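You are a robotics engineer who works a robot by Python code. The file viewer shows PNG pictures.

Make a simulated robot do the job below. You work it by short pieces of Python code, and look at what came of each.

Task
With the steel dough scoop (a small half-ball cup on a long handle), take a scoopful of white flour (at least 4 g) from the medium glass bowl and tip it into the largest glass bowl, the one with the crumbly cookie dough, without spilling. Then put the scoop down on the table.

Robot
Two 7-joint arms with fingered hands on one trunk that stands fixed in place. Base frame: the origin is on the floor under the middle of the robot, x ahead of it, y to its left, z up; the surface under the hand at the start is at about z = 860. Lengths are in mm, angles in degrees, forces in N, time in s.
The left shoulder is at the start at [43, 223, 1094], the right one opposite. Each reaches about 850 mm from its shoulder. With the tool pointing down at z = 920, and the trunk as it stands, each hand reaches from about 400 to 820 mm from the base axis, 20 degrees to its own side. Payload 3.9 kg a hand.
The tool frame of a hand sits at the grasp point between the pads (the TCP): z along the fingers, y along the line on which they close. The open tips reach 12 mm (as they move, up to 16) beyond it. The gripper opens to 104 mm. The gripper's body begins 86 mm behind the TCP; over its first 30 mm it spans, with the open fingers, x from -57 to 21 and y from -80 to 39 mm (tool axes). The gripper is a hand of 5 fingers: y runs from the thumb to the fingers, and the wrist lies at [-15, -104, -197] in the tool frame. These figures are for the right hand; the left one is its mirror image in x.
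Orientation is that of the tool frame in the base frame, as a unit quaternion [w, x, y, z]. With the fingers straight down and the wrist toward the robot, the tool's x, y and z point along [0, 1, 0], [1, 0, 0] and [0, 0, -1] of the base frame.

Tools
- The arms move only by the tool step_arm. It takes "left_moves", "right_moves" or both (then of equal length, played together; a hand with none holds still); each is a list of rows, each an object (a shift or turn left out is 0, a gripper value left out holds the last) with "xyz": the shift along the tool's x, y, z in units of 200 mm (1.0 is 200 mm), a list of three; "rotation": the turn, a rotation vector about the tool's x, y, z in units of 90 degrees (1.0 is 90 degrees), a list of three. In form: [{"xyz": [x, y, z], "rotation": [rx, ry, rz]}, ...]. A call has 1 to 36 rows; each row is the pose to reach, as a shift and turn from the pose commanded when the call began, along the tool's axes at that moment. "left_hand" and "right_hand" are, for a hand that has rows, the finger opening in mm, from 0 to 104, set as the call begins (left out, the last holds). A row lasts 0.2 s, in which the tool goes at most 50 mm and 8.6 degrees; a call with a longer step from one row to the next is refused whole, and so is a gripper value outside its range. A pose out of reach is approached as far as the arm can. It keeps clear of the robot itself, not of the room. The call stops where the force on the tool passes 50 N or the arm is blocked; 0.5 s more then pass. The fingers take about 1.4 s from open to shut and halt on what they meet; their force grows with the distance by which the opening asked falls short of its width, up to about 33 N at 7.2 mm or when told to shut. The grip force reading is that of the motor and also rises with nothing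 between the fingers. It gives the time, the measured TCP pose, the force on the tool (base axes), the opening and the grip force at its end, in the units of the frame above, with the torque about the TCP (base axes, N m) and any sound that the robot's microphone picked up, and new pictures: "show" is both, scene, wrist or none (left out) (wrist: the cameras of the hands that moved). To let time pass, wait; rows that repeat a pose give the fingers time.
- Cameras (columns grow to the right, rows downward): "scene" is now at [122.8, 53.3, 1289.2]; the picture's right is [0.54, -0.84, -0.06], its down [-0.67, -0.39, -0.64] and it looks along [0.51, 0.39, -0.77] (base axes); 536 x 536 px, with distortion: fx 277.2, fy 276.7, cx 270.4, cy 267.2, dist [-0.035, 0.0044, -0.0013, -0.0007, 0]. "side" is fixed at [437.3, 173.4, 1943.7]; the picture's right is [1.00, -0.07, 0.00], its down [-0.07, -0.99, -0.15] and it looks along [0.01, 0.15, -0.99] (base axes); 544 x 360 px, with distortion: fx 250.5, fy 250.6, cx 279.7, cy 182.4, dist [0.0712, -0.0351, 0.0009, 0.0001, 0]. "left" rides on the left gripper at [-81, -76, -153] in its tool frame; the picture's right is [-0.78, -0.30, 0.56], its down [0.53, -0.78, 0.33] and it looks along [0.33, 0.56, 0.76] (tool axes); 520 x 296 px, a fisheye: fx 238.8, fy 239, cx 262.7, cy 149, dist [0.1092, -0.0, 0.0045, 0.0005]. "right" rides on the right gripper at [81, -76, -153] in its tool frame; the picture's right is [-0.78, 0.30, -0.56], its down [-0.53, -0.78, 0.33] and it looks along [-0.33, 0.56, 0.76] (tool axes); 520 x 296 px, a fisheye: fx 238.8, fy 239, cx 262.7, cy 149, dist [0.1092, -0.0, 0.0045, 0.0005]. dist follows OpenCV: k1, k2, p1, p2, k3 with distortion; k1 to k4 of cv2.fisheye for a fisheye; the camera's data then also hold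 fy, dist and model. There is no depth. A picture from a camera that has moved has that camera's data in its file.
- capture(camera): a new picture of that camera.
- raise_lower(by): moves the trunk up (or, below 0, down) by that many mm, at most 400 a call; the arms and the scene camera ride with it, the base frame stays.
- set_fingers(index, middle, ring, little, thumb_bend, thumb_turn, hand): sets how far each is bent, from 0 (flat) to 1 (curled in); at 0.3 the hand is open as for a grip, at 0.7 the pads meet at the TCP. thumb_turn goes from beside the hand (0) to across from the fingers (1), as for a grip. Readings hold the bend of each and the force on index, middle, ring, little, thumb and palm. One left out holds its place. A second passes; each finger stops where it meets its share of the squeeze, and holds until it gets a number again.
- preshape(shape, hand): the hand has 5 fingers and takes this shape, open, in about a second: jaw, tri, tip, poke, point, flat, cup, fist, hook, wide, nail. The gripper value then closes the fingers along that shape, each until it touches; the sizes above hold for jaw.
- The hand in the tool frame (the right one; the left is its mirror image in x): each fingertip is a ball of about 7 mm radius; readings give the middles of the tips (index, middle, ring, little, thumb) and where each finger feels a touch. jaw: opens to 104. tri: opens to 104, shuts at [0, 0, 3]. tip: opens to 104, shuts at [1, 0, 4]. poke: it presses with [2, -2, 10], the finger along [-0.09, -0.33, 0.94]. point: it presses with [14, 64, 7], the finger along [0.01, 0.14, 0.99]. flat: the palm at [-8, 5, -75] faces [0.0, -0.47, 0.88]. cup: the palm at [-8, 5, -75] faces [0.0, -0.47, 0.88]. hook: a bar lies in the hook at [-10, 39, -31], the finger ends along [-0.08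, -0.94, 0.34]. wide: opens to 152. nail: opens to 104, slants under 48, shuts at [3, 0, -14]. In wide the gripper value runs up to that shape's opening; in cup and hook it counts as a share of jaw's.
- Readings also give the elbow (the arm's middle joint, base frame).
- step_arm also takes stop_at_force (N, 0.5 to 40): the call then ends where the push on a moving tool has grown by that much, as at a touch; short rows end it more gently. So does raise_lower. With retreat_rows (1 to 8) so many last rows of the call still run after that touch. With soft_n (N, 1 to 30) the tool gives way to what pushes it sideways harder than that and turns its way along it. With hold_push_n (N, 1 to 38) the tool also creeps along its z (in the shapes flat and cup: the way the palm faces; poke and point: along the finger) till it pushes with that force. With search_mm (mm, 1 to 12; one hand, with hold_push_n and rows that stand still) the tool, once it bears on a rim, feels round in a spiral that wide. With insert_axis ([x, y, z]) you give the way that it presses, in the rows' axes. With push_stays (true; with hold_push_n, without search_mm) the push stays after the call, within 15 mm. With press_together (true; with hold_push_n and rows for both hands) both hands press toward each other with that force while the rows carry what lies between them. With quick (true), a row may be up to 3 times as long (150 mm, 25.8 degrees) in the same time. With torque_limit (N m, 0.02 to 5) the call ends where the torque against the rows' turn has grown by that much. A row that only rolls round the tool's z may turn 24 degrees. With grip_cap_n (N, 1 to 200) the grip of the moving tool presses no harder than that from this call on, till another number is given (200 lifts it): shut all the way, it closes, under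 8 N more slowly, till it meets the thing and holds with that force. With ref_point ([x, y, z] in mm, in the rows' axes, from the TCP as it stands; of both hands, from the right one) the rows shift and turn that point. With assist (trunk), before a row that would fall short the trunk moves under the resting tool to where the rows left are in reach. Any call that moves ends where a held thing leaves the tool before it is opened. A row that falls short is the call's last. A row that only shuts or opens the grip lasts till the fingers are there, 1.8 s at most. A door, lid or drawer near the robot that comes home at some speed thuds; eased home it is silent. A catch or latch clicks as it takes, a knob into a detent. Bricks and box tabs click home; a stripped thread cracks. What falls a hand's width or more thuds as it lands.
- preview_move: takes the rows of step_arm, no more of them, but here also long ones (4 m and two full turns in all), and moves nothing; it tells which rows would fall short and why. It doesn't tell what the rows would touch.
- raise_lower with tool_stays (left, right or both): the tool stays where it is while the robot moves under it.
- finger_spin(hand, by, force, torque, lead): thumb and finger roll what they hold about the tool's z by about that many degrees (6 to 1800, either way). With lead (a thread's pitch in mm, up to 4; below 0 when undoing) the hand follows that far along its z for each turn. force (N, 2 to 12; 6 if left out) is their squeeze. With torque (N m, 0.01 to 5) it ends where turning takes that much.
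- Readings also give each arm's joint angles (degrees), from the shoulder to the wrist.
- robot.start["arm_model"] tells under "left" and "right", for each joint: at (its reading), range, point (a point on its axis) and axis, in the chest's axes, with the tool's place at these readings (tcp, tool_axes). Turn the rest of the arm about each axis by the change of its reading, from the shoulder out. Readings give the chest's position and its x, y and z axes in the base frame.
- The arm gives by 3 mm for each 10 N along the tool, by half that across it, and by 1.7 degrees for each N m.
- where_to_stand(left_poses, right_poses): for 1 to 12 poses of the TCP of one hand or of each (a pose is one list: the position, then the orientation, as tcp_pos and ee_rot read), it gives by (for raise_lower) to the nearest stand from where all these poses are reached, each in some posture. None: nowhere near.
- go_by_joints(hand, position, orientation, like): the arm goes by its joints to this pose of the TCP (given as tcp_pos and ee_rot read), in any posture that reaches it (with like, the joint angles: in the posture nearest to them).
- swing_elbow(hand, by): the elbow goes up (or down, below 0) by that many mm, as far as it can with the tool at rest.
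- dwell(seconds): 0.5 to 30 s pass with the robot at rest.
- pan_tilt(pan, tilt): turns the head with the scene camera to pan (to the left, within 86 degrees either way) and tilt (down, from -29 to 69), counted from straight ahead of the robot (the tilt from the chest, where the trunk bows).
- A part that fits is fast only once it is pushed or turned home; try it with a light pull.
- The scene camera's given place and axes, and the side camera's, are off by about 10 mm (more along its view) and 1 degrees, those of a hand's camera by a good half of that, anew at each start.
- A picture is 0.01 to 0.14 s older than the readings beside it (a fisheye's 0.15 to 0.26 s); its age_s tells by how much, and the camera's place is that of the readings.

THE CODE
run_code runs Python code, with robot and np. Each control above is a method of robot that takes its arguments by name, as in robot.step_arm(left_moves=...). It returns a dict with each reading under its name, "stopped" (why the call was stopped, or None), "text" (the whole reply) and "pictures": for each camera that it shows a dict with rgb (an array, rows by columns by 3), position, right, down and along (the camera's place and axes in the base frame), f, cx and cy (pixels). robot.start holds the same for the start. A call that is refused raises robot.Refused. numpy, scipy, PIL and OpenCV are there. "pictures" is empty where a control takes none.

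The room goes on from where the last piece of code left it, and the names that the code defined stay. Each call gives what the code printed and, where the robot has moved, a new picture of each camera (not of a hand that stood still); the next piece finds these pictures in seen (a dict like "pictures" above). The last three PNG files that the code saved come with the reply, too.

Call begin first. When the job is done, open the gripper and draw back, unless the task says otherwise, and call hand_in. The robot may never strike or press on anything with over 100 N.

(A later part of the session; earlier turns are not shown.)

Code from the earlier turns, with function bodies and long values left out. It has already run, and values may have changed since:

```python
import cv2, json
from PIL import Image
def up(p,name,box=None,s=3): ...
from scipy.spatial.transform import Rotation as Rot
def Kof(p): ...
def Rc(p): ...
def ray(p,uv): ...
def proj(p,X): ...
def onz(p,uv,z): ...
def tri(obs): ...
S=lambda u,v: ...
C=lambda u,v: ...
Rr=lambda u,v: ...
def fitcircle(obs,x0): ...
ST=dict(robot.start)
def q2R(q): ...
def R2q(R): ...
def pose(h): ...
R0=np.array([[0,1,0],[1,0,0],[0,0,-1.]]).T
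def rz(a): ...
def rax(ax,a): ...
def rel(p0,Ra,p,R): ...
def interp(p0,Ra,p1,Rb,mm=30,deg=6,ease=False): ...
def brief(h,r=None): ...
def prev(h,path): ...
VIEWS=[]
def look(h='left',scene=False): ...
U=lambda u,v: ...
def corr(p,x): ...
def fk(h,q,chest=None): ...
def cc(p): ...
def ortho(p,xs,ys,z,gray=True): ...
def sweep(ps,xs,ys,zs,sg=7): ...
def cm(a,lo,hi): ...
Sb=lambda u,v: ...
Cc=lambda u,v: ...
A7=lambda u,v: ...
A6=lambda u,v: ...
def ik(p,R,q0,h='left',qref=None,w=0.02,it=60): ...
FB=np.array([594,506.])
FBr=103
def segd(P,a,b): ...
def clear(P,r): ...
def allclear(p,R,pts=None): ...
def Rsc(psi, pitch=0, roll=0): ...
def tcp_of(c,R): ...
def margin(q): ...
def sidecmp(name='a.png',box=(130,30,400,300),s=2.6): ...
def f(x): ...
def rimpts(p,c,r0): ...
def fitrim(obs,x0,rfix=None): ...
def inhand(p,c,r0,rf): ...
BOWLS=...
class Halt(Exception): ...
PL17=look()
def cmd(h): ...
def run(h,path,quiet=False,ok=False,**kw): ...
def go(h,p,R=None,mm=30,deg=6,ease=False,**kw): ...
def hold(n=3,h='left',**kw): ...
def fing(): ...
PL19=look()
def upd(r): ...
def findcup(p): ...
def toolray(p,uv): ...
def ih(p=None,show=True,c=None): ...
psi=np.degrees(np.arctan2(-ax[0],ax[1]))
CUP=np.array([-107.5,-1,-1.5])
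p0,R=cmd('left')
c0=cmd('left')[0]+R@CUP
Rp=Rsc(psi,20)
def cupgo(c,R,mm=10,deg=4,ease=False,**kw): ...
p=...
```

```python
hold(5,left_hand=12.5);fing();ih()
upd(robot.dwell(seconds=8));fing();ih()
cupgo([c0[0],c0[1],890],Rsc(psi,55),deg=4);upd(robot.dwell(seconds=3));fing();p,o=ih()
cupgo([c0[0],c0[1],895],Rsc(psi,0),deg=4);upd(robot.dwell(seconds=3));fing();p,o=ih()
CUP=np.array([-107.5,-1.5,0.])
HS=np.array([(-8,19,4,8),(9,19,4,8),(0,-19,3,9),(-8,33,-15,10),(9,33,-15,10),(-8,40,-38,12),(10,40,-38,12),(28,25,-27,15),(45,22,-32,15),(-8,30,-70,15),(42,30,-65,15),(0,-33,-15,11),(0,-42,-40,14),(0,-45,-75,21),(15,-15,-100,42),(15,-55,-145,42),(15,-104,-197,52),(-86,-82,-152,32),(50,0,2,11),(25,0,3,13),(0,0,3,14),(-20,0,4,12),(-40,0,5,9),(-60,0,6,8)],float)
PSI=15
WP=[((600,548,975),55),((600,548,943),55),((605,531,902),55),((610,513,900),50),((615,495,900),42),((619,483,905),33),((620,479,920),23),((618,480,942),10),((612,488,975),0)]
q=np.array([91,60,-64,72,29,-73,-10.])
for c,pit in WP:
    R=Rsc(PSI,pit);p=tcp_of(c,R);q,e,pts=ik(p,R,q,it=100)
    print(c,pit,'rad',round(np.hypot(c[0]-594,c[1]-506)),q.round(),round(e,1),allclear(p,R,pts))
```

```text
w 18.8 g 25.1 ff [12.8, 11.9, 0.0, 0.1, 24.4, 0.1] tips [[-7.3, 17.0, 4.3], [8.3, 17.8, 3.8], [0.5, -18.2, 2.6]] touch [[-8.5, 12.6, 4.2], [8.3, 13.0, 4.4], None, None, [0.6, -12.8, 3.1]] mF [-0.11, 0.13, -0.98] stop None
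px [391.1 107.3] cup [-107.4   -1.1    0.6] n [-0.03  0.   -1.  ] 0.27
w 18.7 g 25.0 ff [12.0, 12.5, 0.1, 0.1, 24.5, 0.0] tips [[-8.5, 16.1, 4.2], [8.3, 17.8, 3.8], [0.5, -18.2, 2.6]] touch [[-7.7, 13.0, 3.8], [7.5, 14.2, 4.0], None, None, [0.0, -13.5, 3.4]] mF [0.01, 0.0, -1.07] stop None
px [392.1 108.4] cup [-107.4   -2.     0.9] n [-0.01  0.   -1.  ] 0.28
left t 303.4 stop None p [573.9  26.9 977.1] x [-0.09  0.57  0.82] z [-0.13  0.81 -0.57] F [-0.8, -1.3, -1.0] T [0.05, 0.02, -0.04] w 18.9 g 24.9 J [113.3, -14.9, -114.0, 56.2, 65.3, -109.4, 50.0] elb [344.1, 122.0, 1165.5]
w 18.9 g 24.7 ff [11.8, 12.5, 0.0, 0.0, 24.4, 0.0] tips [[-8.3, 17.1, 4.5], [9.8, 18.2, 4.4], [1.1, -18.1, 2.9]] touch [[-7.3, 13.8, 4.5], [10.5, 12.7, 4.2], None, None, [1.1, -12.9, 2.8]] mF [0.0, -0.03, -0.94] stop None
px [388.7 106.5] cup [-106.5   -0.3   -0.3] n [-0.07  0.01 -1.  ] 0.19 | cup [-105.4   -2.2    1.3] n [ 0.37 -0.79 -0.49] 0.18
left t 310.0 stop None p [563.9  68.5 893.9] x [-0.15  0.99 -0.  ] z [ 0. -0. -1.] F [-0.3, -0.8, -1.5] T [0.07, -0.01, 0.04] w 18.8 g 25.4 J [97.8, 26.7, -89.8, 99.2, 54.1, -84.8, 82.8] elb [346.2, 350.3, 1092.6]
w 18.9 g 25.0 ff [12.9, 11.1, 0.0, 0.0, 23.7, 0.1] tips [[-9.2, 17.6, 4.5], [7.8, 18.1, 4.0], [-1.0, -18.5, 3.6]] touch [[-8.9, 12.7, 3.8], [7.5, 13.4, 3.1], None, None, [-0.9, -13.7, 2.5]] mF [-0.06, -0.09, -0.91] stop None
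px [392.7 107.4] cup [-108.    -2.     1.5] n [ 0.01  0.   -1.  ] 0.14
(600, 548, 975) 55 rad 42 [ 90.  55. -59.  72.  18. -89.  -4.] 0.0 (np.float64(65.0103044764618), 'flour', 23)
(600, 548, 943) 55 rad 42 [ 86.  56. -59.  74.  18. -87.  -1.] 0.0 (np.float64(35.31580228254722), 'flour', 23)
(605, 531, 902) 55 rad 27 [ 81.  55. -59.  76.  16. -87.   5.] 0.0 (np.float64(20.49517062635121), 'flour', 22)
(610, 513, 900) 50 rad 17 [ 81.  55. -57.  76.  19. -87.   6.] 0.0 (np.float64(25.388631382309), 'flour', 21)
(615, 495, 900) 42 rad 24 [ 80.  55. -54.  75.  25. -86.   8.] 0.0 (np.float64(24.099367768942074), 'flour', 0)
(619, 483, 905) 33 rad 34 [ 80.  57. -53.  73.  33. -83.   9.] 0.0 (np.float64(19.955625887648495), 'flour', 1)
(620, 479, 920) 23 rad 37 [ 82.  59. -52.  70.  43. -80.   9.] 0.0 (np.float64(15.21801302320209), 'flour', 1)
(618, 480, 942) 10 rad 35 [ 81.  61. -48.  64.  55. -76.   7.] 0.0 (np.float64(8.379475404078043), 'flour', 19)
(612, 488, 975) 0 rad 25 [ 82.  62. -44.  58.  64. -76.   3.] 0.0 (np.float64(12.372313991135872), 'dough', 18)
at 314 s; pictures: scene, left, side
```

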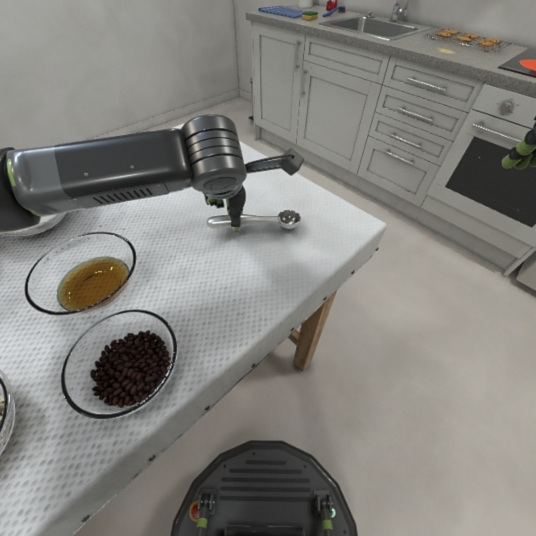

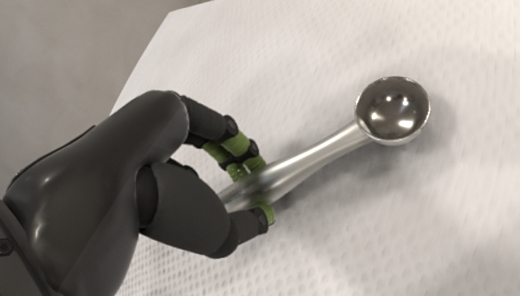

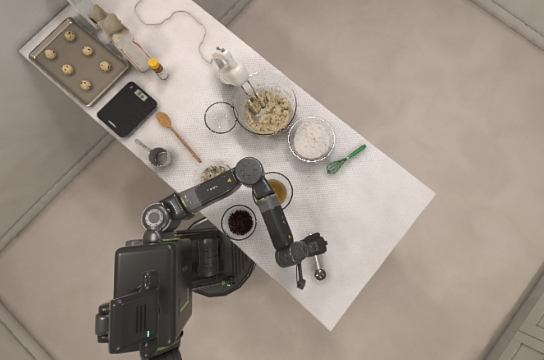

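```python
def overlay(p,name,box=None,s=3,extra=[]):
    im=cv2.resize(p['rgb'].astype(np.uint8),None,fx=s,fy=s,interpolation=cv2.INTER_CUBIC);q=cc(p) if p['model']=='fisheye' else p
    def dots(P,col):
        for u,v in proj(q,P):
            if abs(u)<2000 and abs(v)<2000: cv2.circle(im,(int((u+.5)*s),int((v+.5)*s)),2,col,-1)
    a=np.radians(np.arange(0,360,8))
    for c,z,R,n in BOWLS[:3]: dots(np.c_[c[0]+R*np.cos(a),c[1]+R*np.sin(a),np.full(len(a),z)],(255,0,0))
    t=np.linspace(0,1,10)[:,None]
    for A,B in(([310,765,1020],[300,780,900]),([310,765,1020],[235,865,1060]),([332,731,1000],[386,654,915])): dots(np.array(A)+(np.array(B)-A)*t,(0,0,255))
    for P in extra: dots(P,(0,200,0))
    if box: im=im[box[1]*s:box[3]*s,box[0]*s:box[2]*s]
    Image.fromarray(im).save(name)
overlay(PL17,'a.png',(0,0,220,170),6);overlay(PL19,'b.png',(0,0,200,170),6)
def Rtip(ph,az=30,ps0=5,ps1=-25):
    ps=ps0+(ps1-ps0)*min(1,ph/70.)
    return rz(ps)@R0@rax([np.sin(np.radians(az)),np.cos(np.radians(az)),0],ph)
TP=[(0,(452,600,1003)),(15,(447,610,995)),(30,(443,618,987)),(45,(441,623,980)),(60,(440,626,976)),(75,(440,626,977)),(90,(440,626,981)),(105,(440,626,988)),(120,(440,624,998)),(135,(440,622,1012))]
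q=np.array([82,62,-44,58,64,-76,3.])
for ph,c in TP:
    R=Rtip(ph);p=tcp_of(c,R);q,e,pts=ik(p,R,q,it=100)
    print(ph,c,q.round(),round(e,1),pts[3].round(),pts[5].round(),allclear(p,R,pts),(R@[0,0,-1]).round(2))
path=[(tcp_of([570,0,1005],Rsc(10)),Rsc(10)),(tcp_of([600,400,1005],Rsc(15)),Rsc(15)),(tcp_of([590,505,1005],Rsc(15)),Rsc(15))]+[(tcp_of(c,Rtip(ph)),Rtip(ph)) for ph,c in TP]
prev('left',path);
```

```text
0 (452, 600, 1003) [ 79.  79. -37.  51.  81. -82. -27.] 0.0 [ 122.  538. 1081.] [ 339.  713. 1200.] (np.float64(30.682742095474723), 'beat', 11) [0. 0. 1.]
15 (447, 610, 995) [ 90.  74. -43.  50.  67. -87. -36.] 0.0 [ 153.  529. 1090.] [ 374.  685. 1226.] (np.float64(50.16563224144039), 'beat', 11) [ 0.12 -0.23  0.97]
30 (443, 618, 987) [ 93.  72. -48.  57.  58. -88. -41.] 0.0 [ 163.  525. 1092.] [ 403.  643. 1237.] (np.float64(60.55526465022851), 'beat', 23) [ 0.19 -0.46  0.87]
45 (441, 623, 980) [ 91.  72. -52.  68.  51. -88. -42.] 0.0 [ 161.  526. 1089.] [ 422.  588. 1231.] (np.float64(65.52302510015804), 'beat', 23) [ 0.19 -0.68  0.71]
60 (440, 626, 976) [ 89.  74. -56.  80.  43. -86. -42.] 0.0 [ 152.  529. 1084.] [ 427.  531. 1211.] (np.float64(72.06367659234336), 'beat', 23) [ 0.14 -0.85  0.5 ]
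75 (440, 626, 977) [ 85.  75. -59.  92.  31. -87. -41.] 0.0 [ 146.  531. 1078.] [ 425.  474. 1180.] (np.float64(72.67451736946168), 'dough', 5) [ 0.08 -0.96  0.26]
90 (440, 626, 981) [ 77.  73. -57.  99.  15. -91. -40.] 0.0 [ 154.  528. 1061.] [ 429.  427. 1139.] (np.float64(57.70900735807602), 'dough', 17) [ 0.09 -1.    0.  ]
105 (440, 626, 988) [ 66.  70. -51. 103.  -4. -93. -44.] 0.0 [ 163.  520. 1032.] [ 432.  393. 1089.] (np.float64(39.295264284240105), 'dough', 17) [ 0.08 -0.96 -0.26]
120 (440, 624, 998) [ 49.  62. -37. 104. -26. -91. -53.] 0.0 [167. 504. 977.] [ 434.  373. 1036.] (np.float64(3.2807210984581303), 'empty', 37) [ 0.08 -0.86 -0.5 ]
135 (440, 622, 1012) [ 33.  49. -18. 102. -52. -78. -64.] 0.0 [159. 464. 900.] [434. 370. 984.] (np.float64(-45.192398228282045), 'nuts', 36) [ 0.06 -0.7  -0.71]
every row is in reach
left fingertips at the last pose, as now bent (base frame): [[509.0, 578.0, 1068.0], [519.0, 569.0, 1079.0], [515.0, 500.0, 1047.0], [520.0, 489.0, 1052.0], [484.0, 557.0, 1085.0]]
at 314 s; pictures: scene, side, a.png, b.png
```

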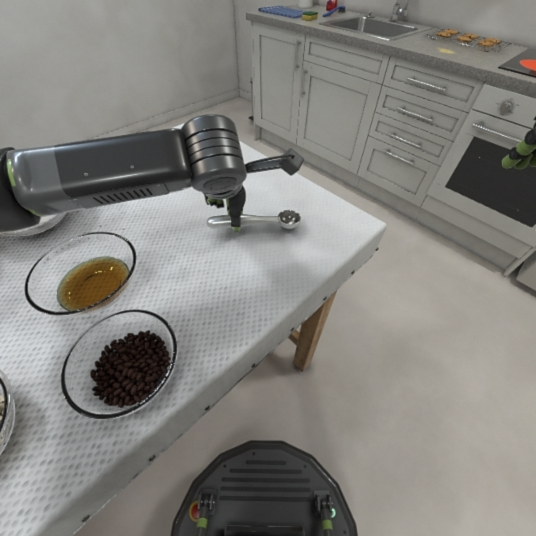

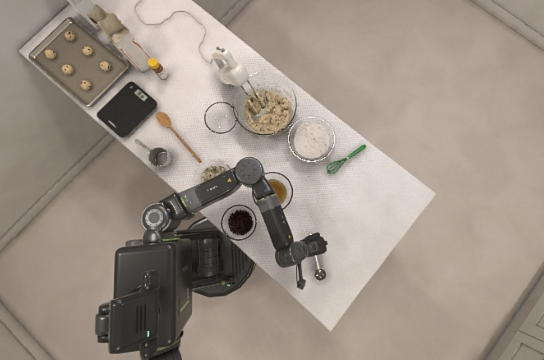

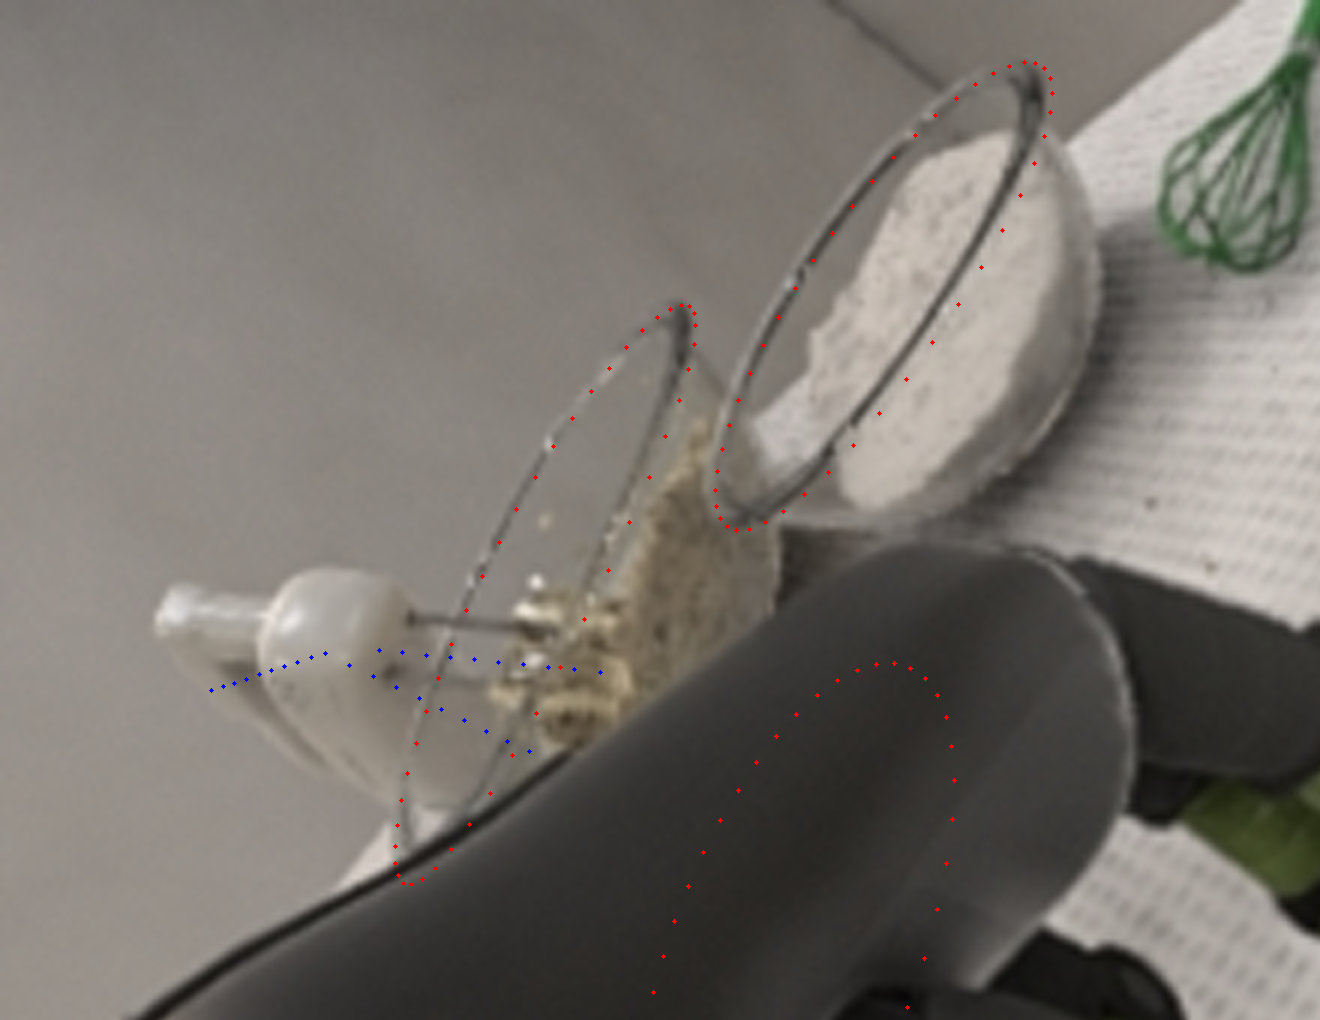

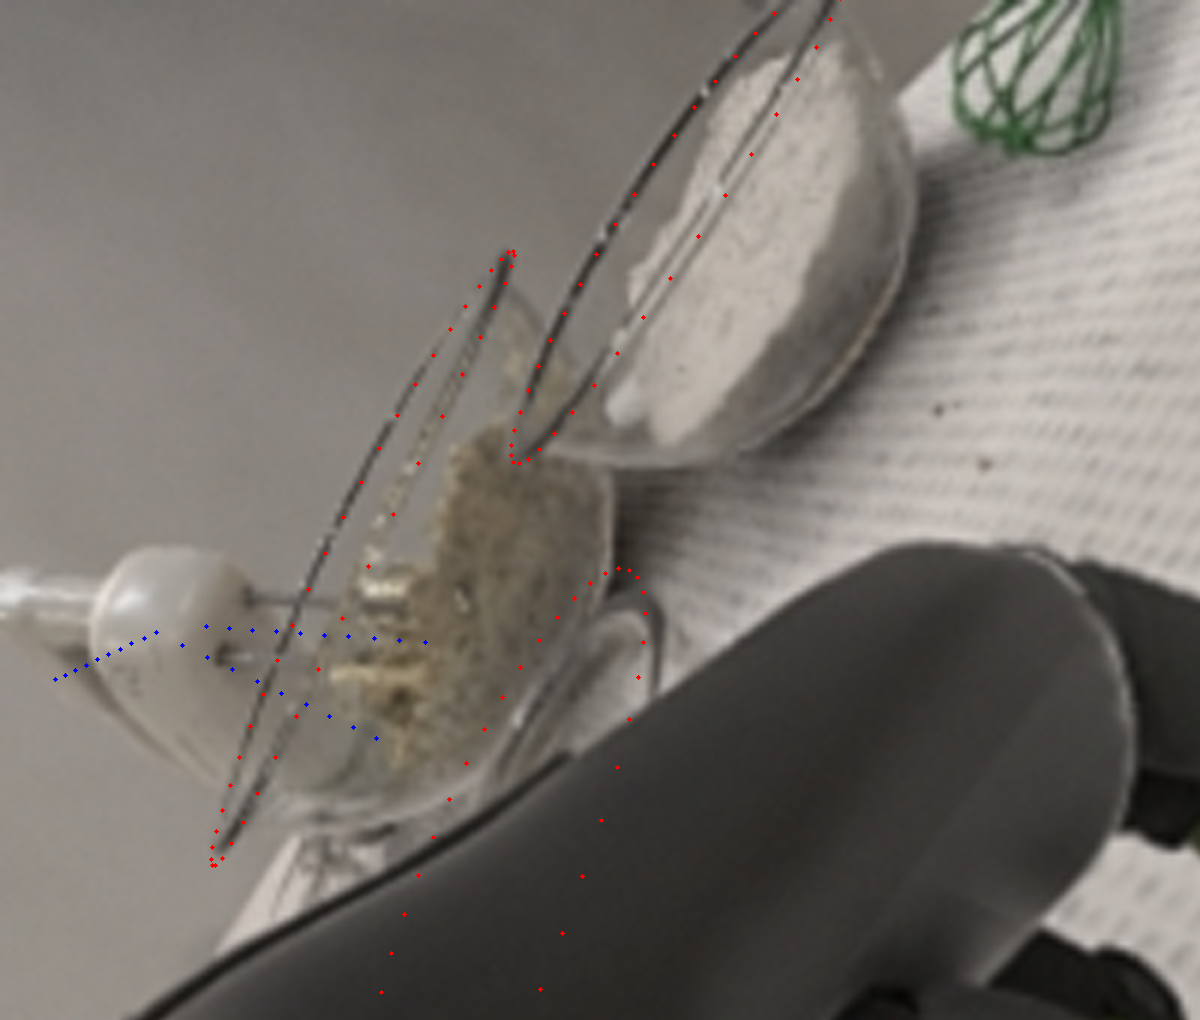

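```python
FBz=939
BOWLS[0]=(FB,FBz,FBr,'flour');BOWLS[2]=(np.array([418,298.]),920,84,'honey')
def ik_elb(p,R,q0,ez,it=150):
    q=np.array(q0,float)
    for _ in range(it):
        pp,RR,pts,axs=fk('left',q)
        e=np.r_[np.array(p)-pp,200*Rot.from_matrix(R@RR.T).as_rotvec(),ez-pts[3][2]]
        Je=np.cross(axs,pts[3]-pts)[:,2];Je[3:]=0
        J=np.vstack([np.cross(axs,pp-pts).T,200*axs.T,Je])
        dq=np.degrees(J.T@np.linalg.solve(J@J.T+25*np.eye(7),e));dq*=min(1,10/np.abs(dq).max());q=q+dq
        if np.abs(dq).max()<.02: break
    return q,np.linalg.norm(e),fk('left',q)[2]
for az,ps1 in((30,-25),(30,-40),(40,-40),(45,-50),(35,-55),(20,-30)):
    for ph,c in((125,(440,624,1000)),(140,(440,622,1025))):
        R=Rtip(ph,az,5,ps1);p=tcp_of(c,R)
        q,e,pts=ik_elb(p,R,[70,65,-60,100,-20,-95,-45],1060)
        print(az,ps1,ph,q.round(),round(e,1),pts[3].round(),pts[5].round(),allclear(p,R,pts))
```

```text
30 -25 125 [ 84.  70. -87. 103. -18. -98. -37.] 0.0 [ 174.  520. 1060.] [ 434.  371. 1016.] (np.float64(22.267040593974357), 'dough', 17)
30 -25 140 [  86.   69.  -97.  101.  -30. -100.  -39.] 0.0 [ 181.  517. 1060.] [434. 373. 975.] (np.float64(-0.7686715421504999), 'honey', 16)
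30 -40 125 [ 70.  80. -74. 116. -22. -85. -34.] 0.1 [ 114.  539. 1060.] [ 369.  381. 1016.] (np.float64(12.363960979417833), 'dough', 17)
30 -40 140 [ 76.  79. -88. 114. -37. -88. -34.] 0.0 [ 123.  537. 1060.] [370. 383. 975.] (np.float64(-0.13578713450459645), 'dough', 17)
40 -40 125 [ 85.  69. -87. 102. -13. -96. -44.] 0.0 [ 178.  518. 1060.] [ 440.  371. 1018.] (np.float64(24.012273612591272), 'dough', 17)
40 -40 140 [ 87.  68. -97. 100. -27. -99. -45.] 0.0 [ 186.  515. 1060.] [440. 373. 977.] (np.float64(0.7597156262334437), 'honey', 16)
45 -50 125 [ 84.  70. -86. 104. -12. -94. -47.] 0.0 [ 172.  521. 1060.] [ 432.  371. 1017.] (np.float64(23.407218953483003), 'dough', 17)
45 -50 140 [ 86.  69. -96. 102. -26. -97. -47.] 0.0 [ 179.  518. 1060.] [432. 373. 976.] (np.float64(0.3731403948025829), 'honey', 16)
35 -55 125 [ 40.  85. -44. 121. -22. -76. -37.] 0.0 [  82.  544. 1060.] [ 340.  391. 1017.] (np.float64(7.636706759485428), 'dough', 17)
35 -55 140 [ 58.  84. -70. 118. -40. -80. -34.] 0.0 [  92.  543. 1060.] [342. 393. 976.] (np.float64(-4.429263661957549), 'dough', 17)
20 -30 125 [ 48.  84. -53. 120. -28. -82. -25.] 0.0 [  87.  543. 1060.] [ 343.  389. 1010.] (np.float64(7.814282306188261), 'dough', 17)
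20 -30 140 [ 62.  83. -75. 117. -45. -85. -25.] 0.0 [  96.  542. 1060.] [344. 393. 971.] (np.float64(-7.205320246001634), 'dough', 17)
at 314 s; pictures: none, as the robot has not moved
```

```python
def cupnow():
    p,R=pose('left');return p+R@CUP
def chk():
    p,R=pose('left');pts=fk('left',ST['left_joint angles'])[2];print('cup',cupnow().round(1),'clear',allclear(p,R,pts),'elb',ST['left_elbow'])
cupgo([580,-20,930],Rsc(10),mm=12,ease=True,quiet=True)
cupgo([610,200,1000],Rsc(15),mm=25,ease=True,quiet=True);fing()
cupgo([610,440,1005],Rsc(15),mm=25,ease=True);fing();chk();p,o=ih();up(p,'a.png',None,2.5);PF0=p
cupgo([600,548,980],Rsc(15,55),mm=15,deg=4,ease=True);upd(robot.dwell(seconds=2));fing();chk();p,o=ih();up(p,'b.png',None,2.5);PF1=p
upd(robot.pan_tilt(pan=42,tilt=32));
```

```text
w 18.9 g 24.9 ff [13.0, 11.0, 0.1, 0.1, 23.7, 0.0] tips [[-9.2, 17.6, 4.5], [7.8, 18.1, 4.0], [-1.0, -18.5, 3.6]] touch [[-8.1, 12.8, 4.1], [8.7, 13.7, 2.9], None, None, [-1.5, -12.6, 3.3]] mF None stop None
left t 323.2 stop None p [ 584.   542.7 1003.6] x [-0.26  0.97  0.  ] z [-0.  0. -1.] F [-0.4, 1.3, -0.9] T [0.02, 0.02, 0.02] w 18.7 g 24.3 J [107.7, 67.1, -83.7, 68.5, 77.6, -71.0, 16.3] elb [189.8, 518.0, 1119.0]
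w 18.7 g 24.3 ff [12.8, 11.3, 0.0, 0.1, 24.0, 0.0] tips [[-8.1, 18.0, 3.4], [9.5, 17.6, 3.8], [0.3, -18.5, 2.7]] touch [[-7.8, 13.8, 4.4], [9.1, 14.4, 4.2], None, None, [-0.4, -13.2, 3.3]] mF None stop None
cup [ 610.   438.4 1003.4] clear (np.float64(39.53816539544229), 'dough', 18) elb [189.8, 518.0, 1119.0]
px [389.4 100.4] cup [-108.4   -0.6   -1.1] n [ 0.07 -0.74 -0.67] 0.5 | cup [-107.9    2.     0.1] n [ 0.36 -0.24 -0.9 ] 0.34
left t 328.4 stop None p [ 586.3  608.5 1067.6] x [-0.15  0.56  0.82] z [-0.21  0.79 -0.58] F [-0.1, -0.5, -0.1] T [0.05, 0.0, 0.01] w 18.8 g 25.0 J [113.3, 57.5, -96.2, 71.9, 35.4, -83.1, 8.1] elb [229.3, 492.0, 1140.0]
w 18.8 g 24.6 ff [12.4, 12.3, 0.0, 0.1, 24.6, 0.0] tips [[-8.1, 18.0, 3.4], [8.7, 18.4, 4.1], [0.3, -18.5, 2.7]] touch [[-7.8, 14.0, 3.9], [8.6, 13.2, 3.7], None, None, [-0.2, -12.6, 3.6]] mF [-0.05, -0.11, -0.91] stop None
cup [601.  548.5 979.8] clear (np.float64(67.47129465687806), 'flour', 23) elb [229.3, 492.0, 1140.0]
px [389.7 106.3] cup [-107.9    1.5    4.6] n [ 0.04 -0.   -1.  ] 0.21
at 332 s; pictures: scene, left, side, a.png, b.png
```

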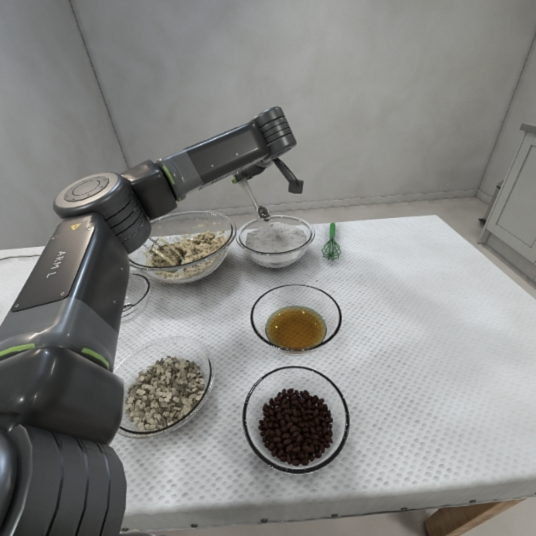

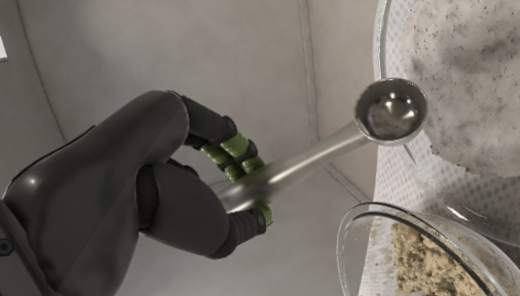

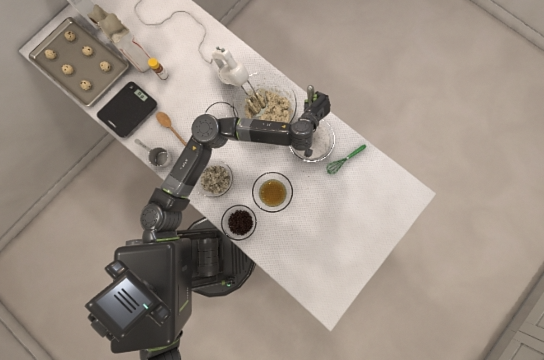

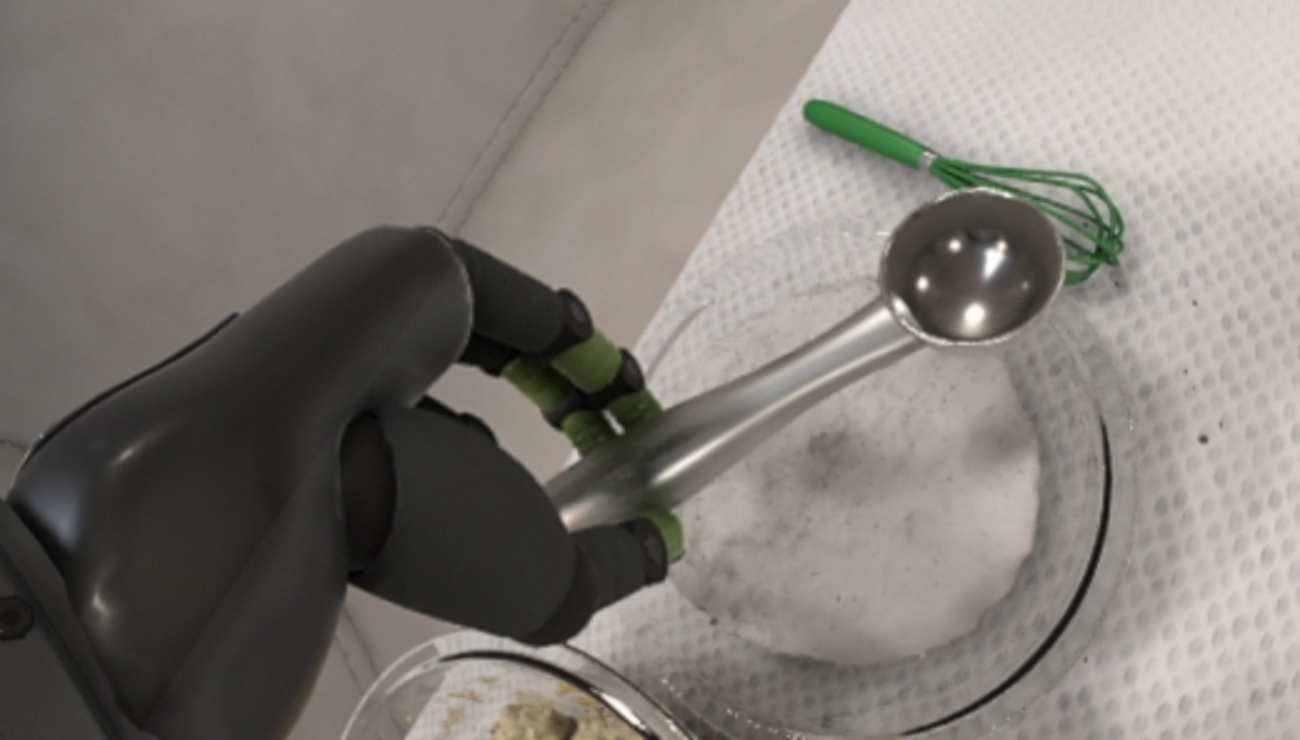

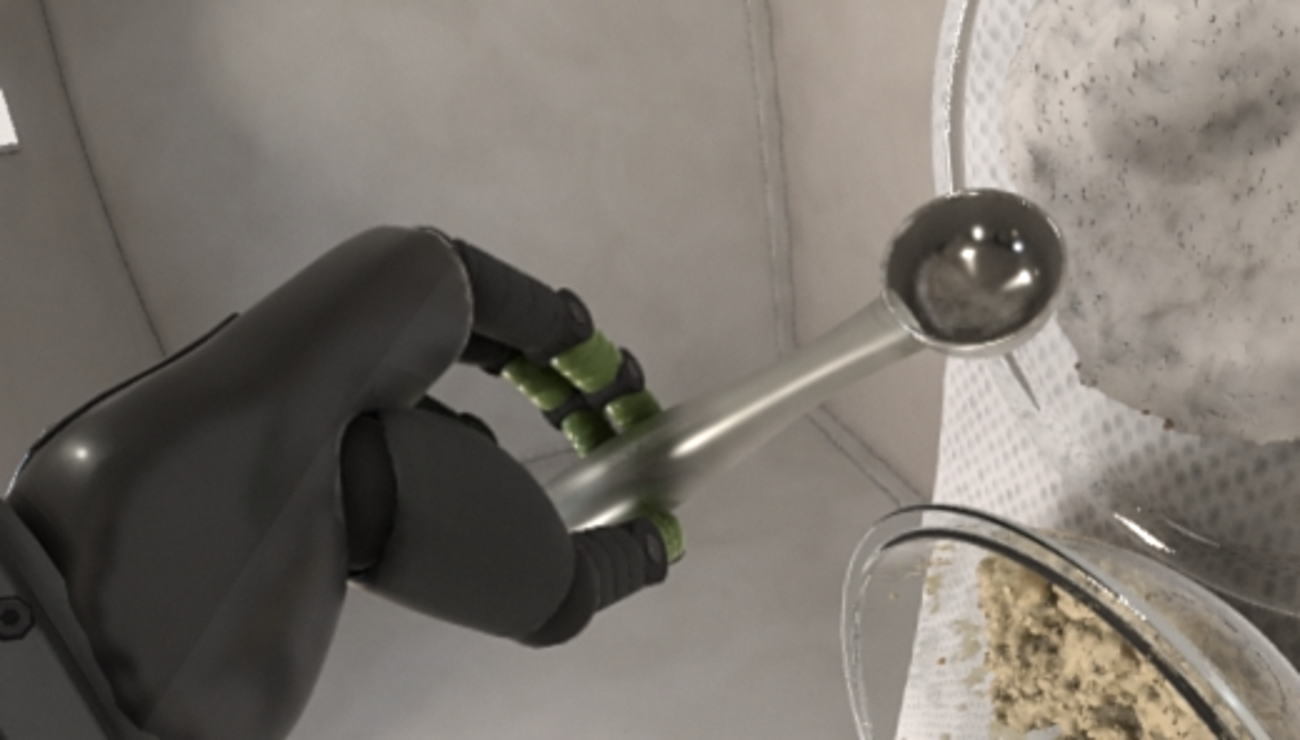

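```python
def st(tag=''):
    upd(robot.dwell(seconds=1.5));print(tag,'cup',cupnow().round(1),'mF',ST['left_mean force'],'T',ST['left_torque'],'w',ST['left_gripper_width'],'ff',ST['left_finger forces'],'touchz',[t[2] for t in ST.get('left_touch',[]) if t is not None])
def snap(): 
    p=dict(robot.capture(camera='left')['pictures']['left']);p['tcp']=pose('left');VIEWS.append(p);return p
def sheet(ps,name,box=(300,20,520,220),s=2.4,cols=3):
    ims=[p['rgb'][box[1]:box[3],box[0]:box[2]] for p in ps]
    while len(ims)%cols: ims.append(np.zeros_like(ims[0]))
    up(np.vstack([np.hstack(ims[i:i+cols]) for i in range(0,len(ims),cols)]),name,None,s)
def soft(lim=1.6):
    F=np.array(ST['left_mean force'])-[0,0,-1.0];R=pose('left')[1];Ft=R.T@F
    return np.hypot(Ft[1],Ft[2])<lim
ps=[]
for c in((600,548,950),(601,545,940),(602,541,930),(603,538,922)):
    cupgo(c,Rsc(15,55),mm=3,quiet=True);st();ps.append(snap())
    if not soft(): break
sheet(ps,'a.png',cols=2,s=3)
```

```text
cup [600.4 548.6 949.8] mF [-0.03, -0.02, -0.99] T [0.03, 0.01, 0.0] w 19.1 ff [11.4, 12.9, 0.0, 0.0, 24.3, 0.0] touchz [3.7, 4.1, 2.5]
 cup [601.5 545.2 938.7] mF [-0.27, -0.07, -1.25] T [0.02, 0.0, 0.04] w 18.9 ff [11.7, 12.2, 0.0, 0.0, 24.0, 0.0] touchz [4.8, 4.4, 3.5]
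 cup [602.5 541.1 927.9] mF [0.01, -0.09, -0.68] T [0.04, 0.03, 0.03] w 18.9 ff [11.8, 12.2, 0.0, 0.0, 24.0, 0.0] touchz [3.8, 3.3, 2.8]
 cup [603.5 538.  923.3] mF [-0.42, 0.46, -0.15] T [0.0, 0.03, 0.02] w 18.9 ff [11.6, 12.3, 0.0, 0.1, 24.0, 0.0] touchz [4.8, 3.6, 3.6]
at 347 s; pictures: scene, left, side, a.png
```

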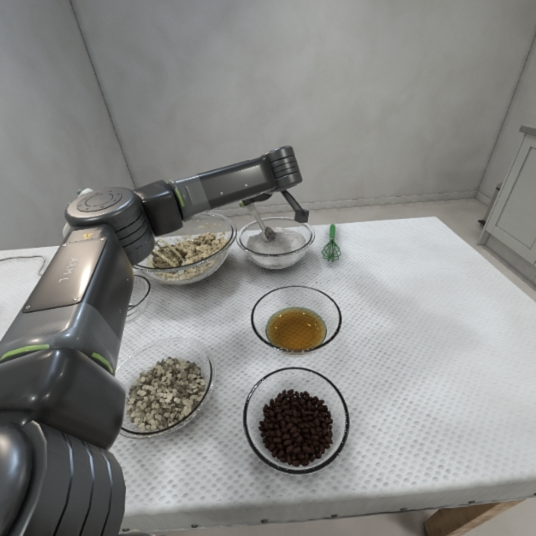

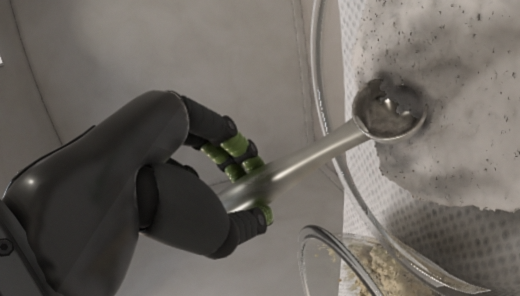

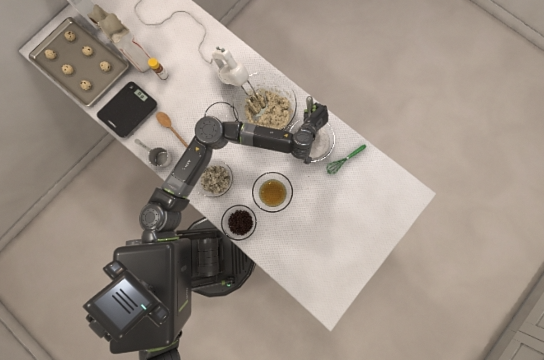

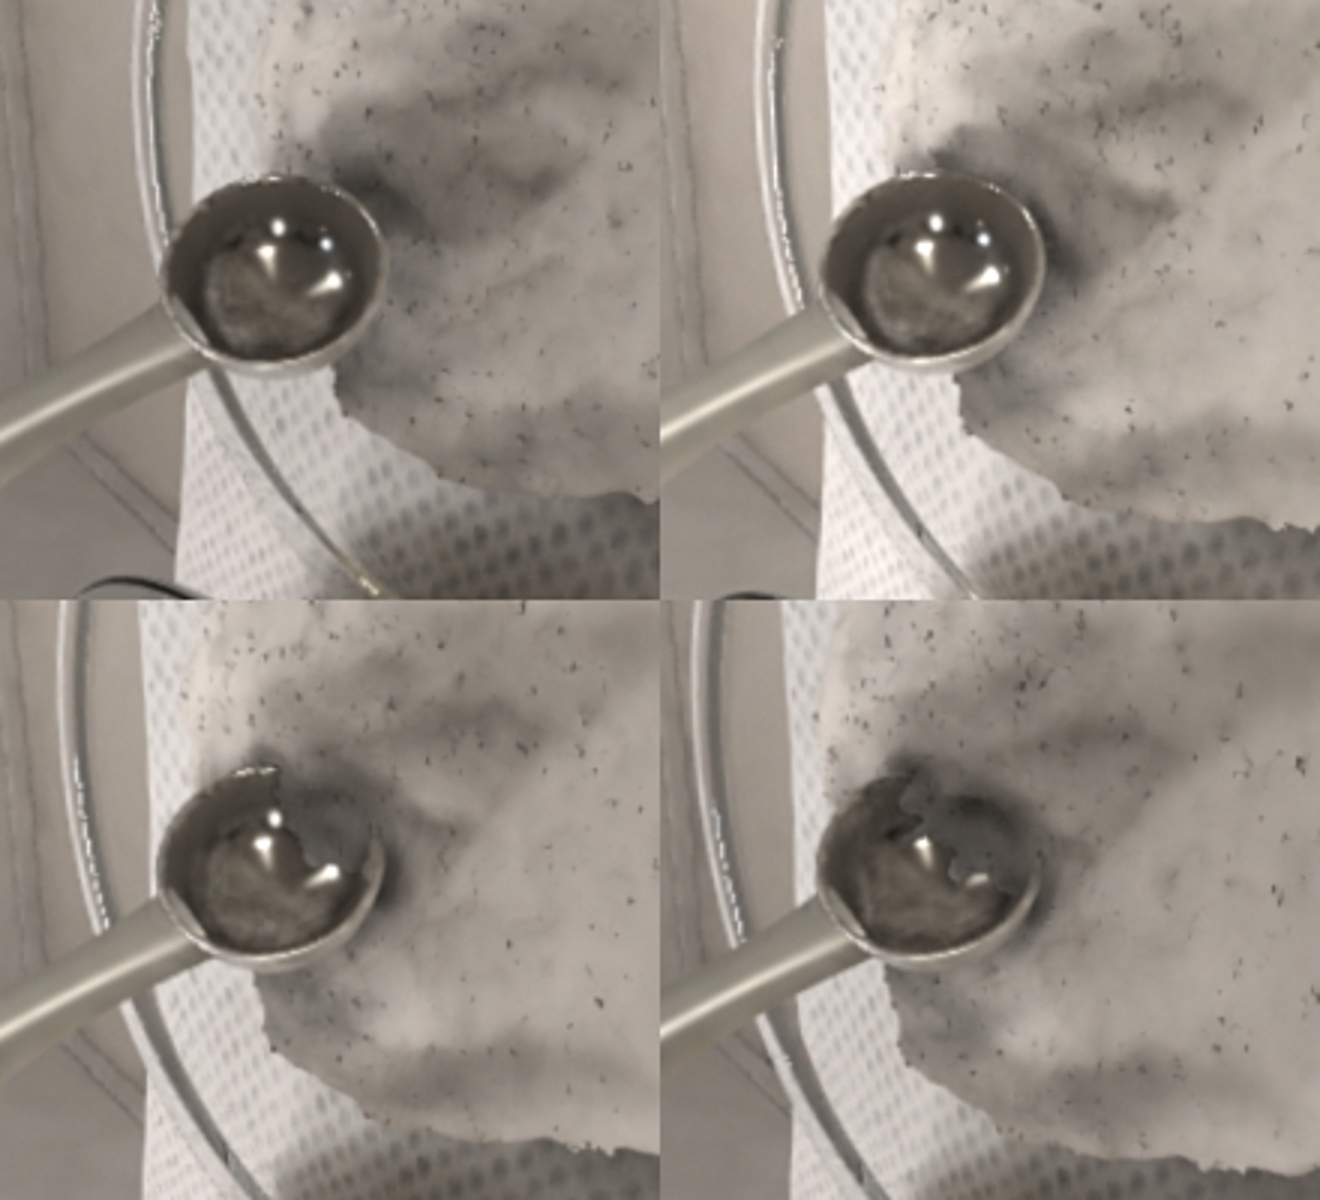

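```python
def st(tag=''):
    upd(robot.dwell(seconds=1.5));F=np.array(ST['left_mean force'])-[0,0,-1.0]
    print(tag,'cup',cupnow().round(1),'Ftool',(pose('left')[1].T@F).round(2),'T',ST['left_torque'],'w',ST['left_gripper_width'],'ff',ST['left_finger forces'],'touch',[t for t in ST.get('left_touch',[]) if t is not None])
ps=[]
for c in((604,534,916),(605,530,910),(606,526,904)):
    cupgo(c,Rsc(15,55),mm=2,quiet=True);st();ps.append(snap())
    if not soft(): break
sheet(ps,'a.png',cols=2,s=3)
```

```text
cup [602.6 532.8 916.3] Ftool [ 0.92 -0.09 -0.01] T [-0.02, 0.04, -0.02] w 18.8 ff [11.2, 13.3, 0.1, 0.0, 24.1, 0.0] touch [[-8.2, 12.8, 3.2], [8.5, 13.5, 4.0], [0.5, -13.5, 3.9]]
 cup [605.1 530.2 909.5] Ftool [ 0.93 -0.29 -0.59] T [-0.04, 0.0, -0.01] w 18.8 ff [11.3, 12.5, 0.0, 0.1, 23.9, 0.0] touch [[-8.4, 12.8, 3.8], [8.0, 13.8, 4.0], [-0.2, -13.0, 3.2]]
 cup [606.3 525.4 904.6] Ftool [ 1.45 -0.21 -0.24] T [0.0, 0.0, -0.04] w 18.4 ff [10.9, 12.4, 0.1, 0.1, 24.0, 0.0] touch [[-8.1, 12.7, 3.2], [9.8, 13.8, 4.4], [-0.3, -13.5, 3.4]]
at 361 s; pictures: scene, left, side, a.png
```

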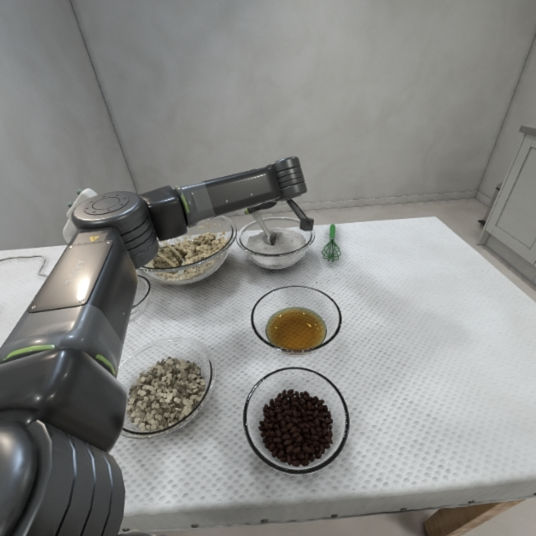

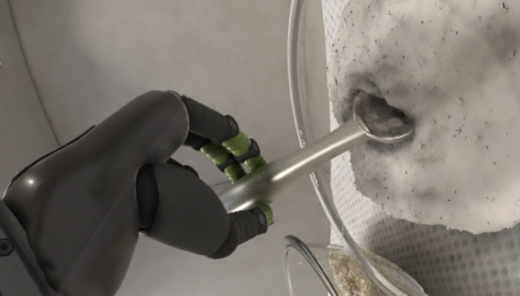

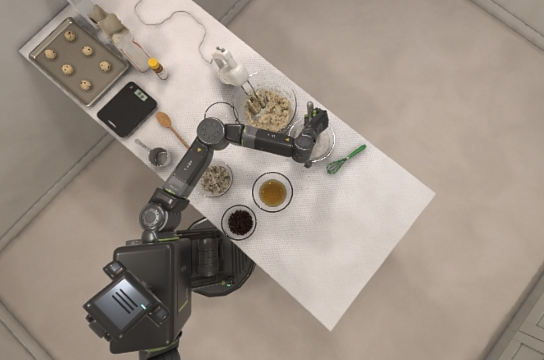

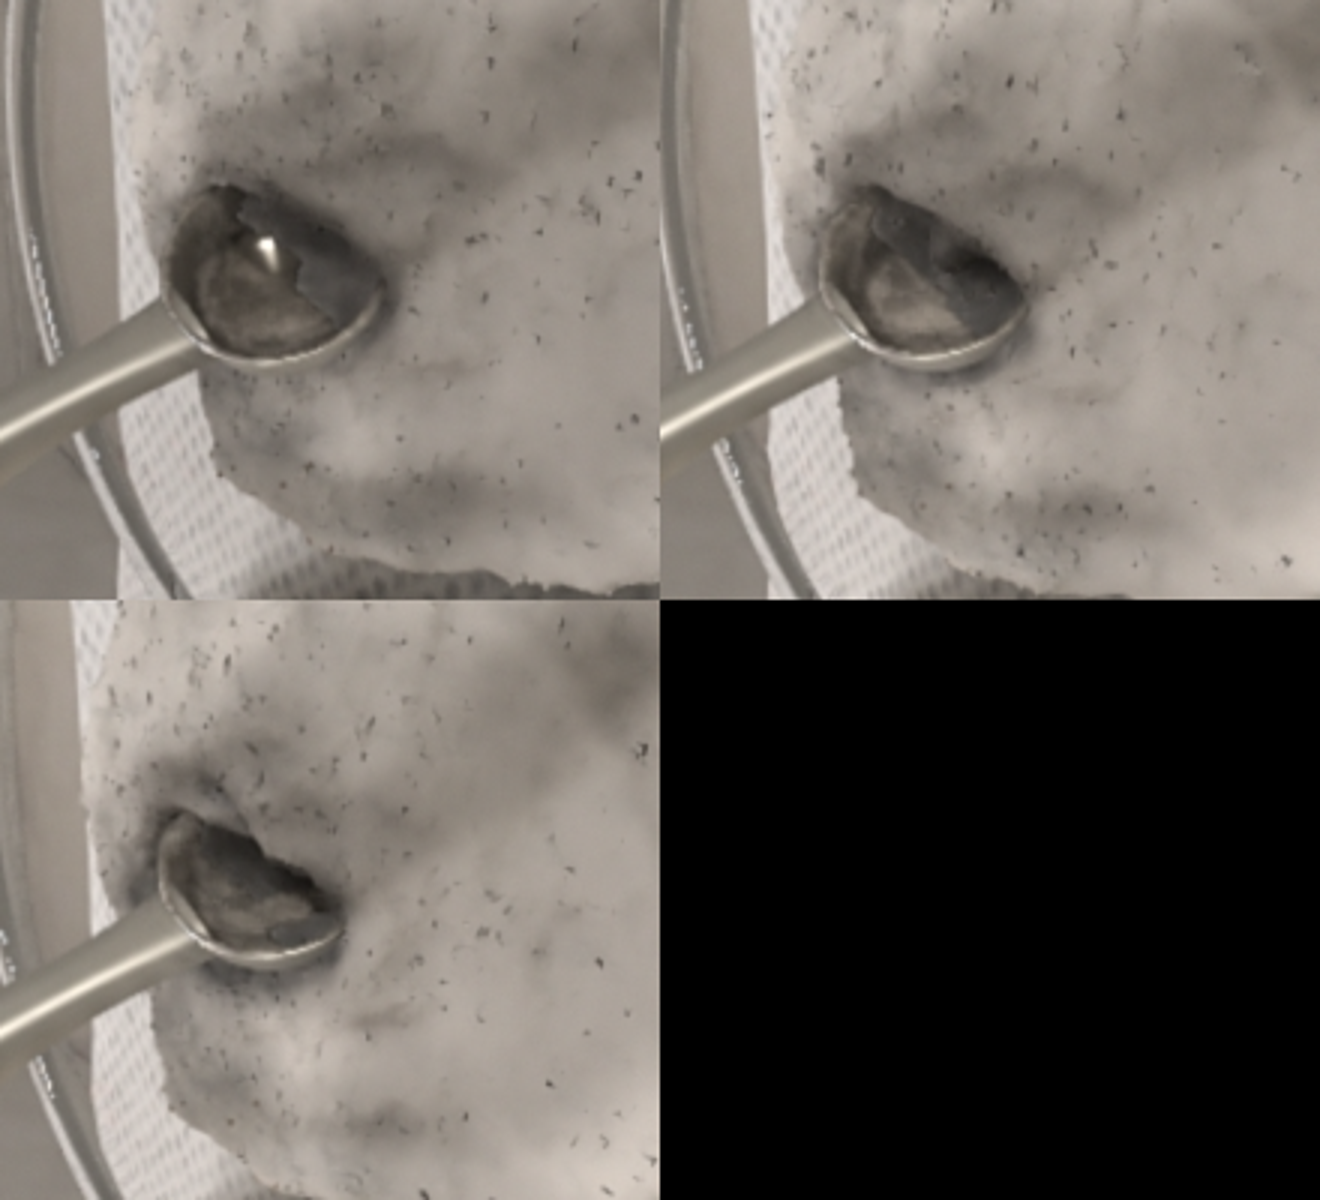

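```python
ps=[]
for c,pit in(((608,519,902),50),((610,512,901),45),((612,505,901),41),((614,498,901),37)):
    cupgo(c,Rsc(15,pit),mm=2,deg=1.5,quiet=True);st(pit);ps.append(snap());chk()
    if not soft(1.1): break
sheet(ps,'a.png',cols=2,s=3)
```

```text
50 cup [607.7 520.6 903.6] Ftool [ 1.43 -0.34 -0.18] T [0.03, 0.05, 0.03] w 18.9 ff [12.9, 12.3, 0.0, 0.1, 25.5, 0.0] touch [[-9.3, 12.9, 3.6], [8.8, 13.6, 4.4], [0.6, -12.5, 2.8]]
cup [607.7 520.6 903.6] clear (np.float64(21.641578425364486), 'flour', 21) elb [225.8, 492.9, 1113.8]
45 cup [609.3 511.2 900.2] Ftool [ 1.8  -0.39  0.02] T [0.04, 0.04, -0.03] w 18.9 ff [12.9, 12.3, 0.0, 0.1, 25.4, 0.1] touch [[-8.9, 13.1, 4.3], [8.9, 12.5, 3.2], [-1.3, -12.4, 3.0]]
cup [609.3 511.2 900.2] clear (np.float64(18.09461825385744), 'flour', 21) elb [225.1, 497.0, 1113.4]
41 cup [611.8 505.7 899.3] Ftool [ 1.91 -0.11  0.33] T [0.06, 0.01, 0.0] w 18.9 ff [13.0, 12.1, 0.0, 0.0, 25.2, 0.0] touch [[-8.6, 13.2, 3.0], [9.7, 12.5, 3.8], [-1.7, -12.9, 2.6]]
cup [611.8 505.7 899.3] clear (np.float64(14.916794198219872), 'flour', 0) elb [222.7, 499.8, 1110.3]
37 cup [614.5 497.9 900.5] Ftool [ 1.54 -0.32  0.31] T [0.06, 0.05, -0.06] w 19.3 ff [12.3, 12.2, 0.0, 0.0, 25.0, 0.1] touch [[-6.5, 14.1, 3.5], [8.6, 13.4, 3.0], [0.3, -13.4, 3.0]]
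cup [614.5 497.9 900.5] clear (np.float64(12.474035482624217), 'flour', 20) elb [220.9, 500.1, 1109.6]
at 379 s; pictures: scene, left, side, a.png
```

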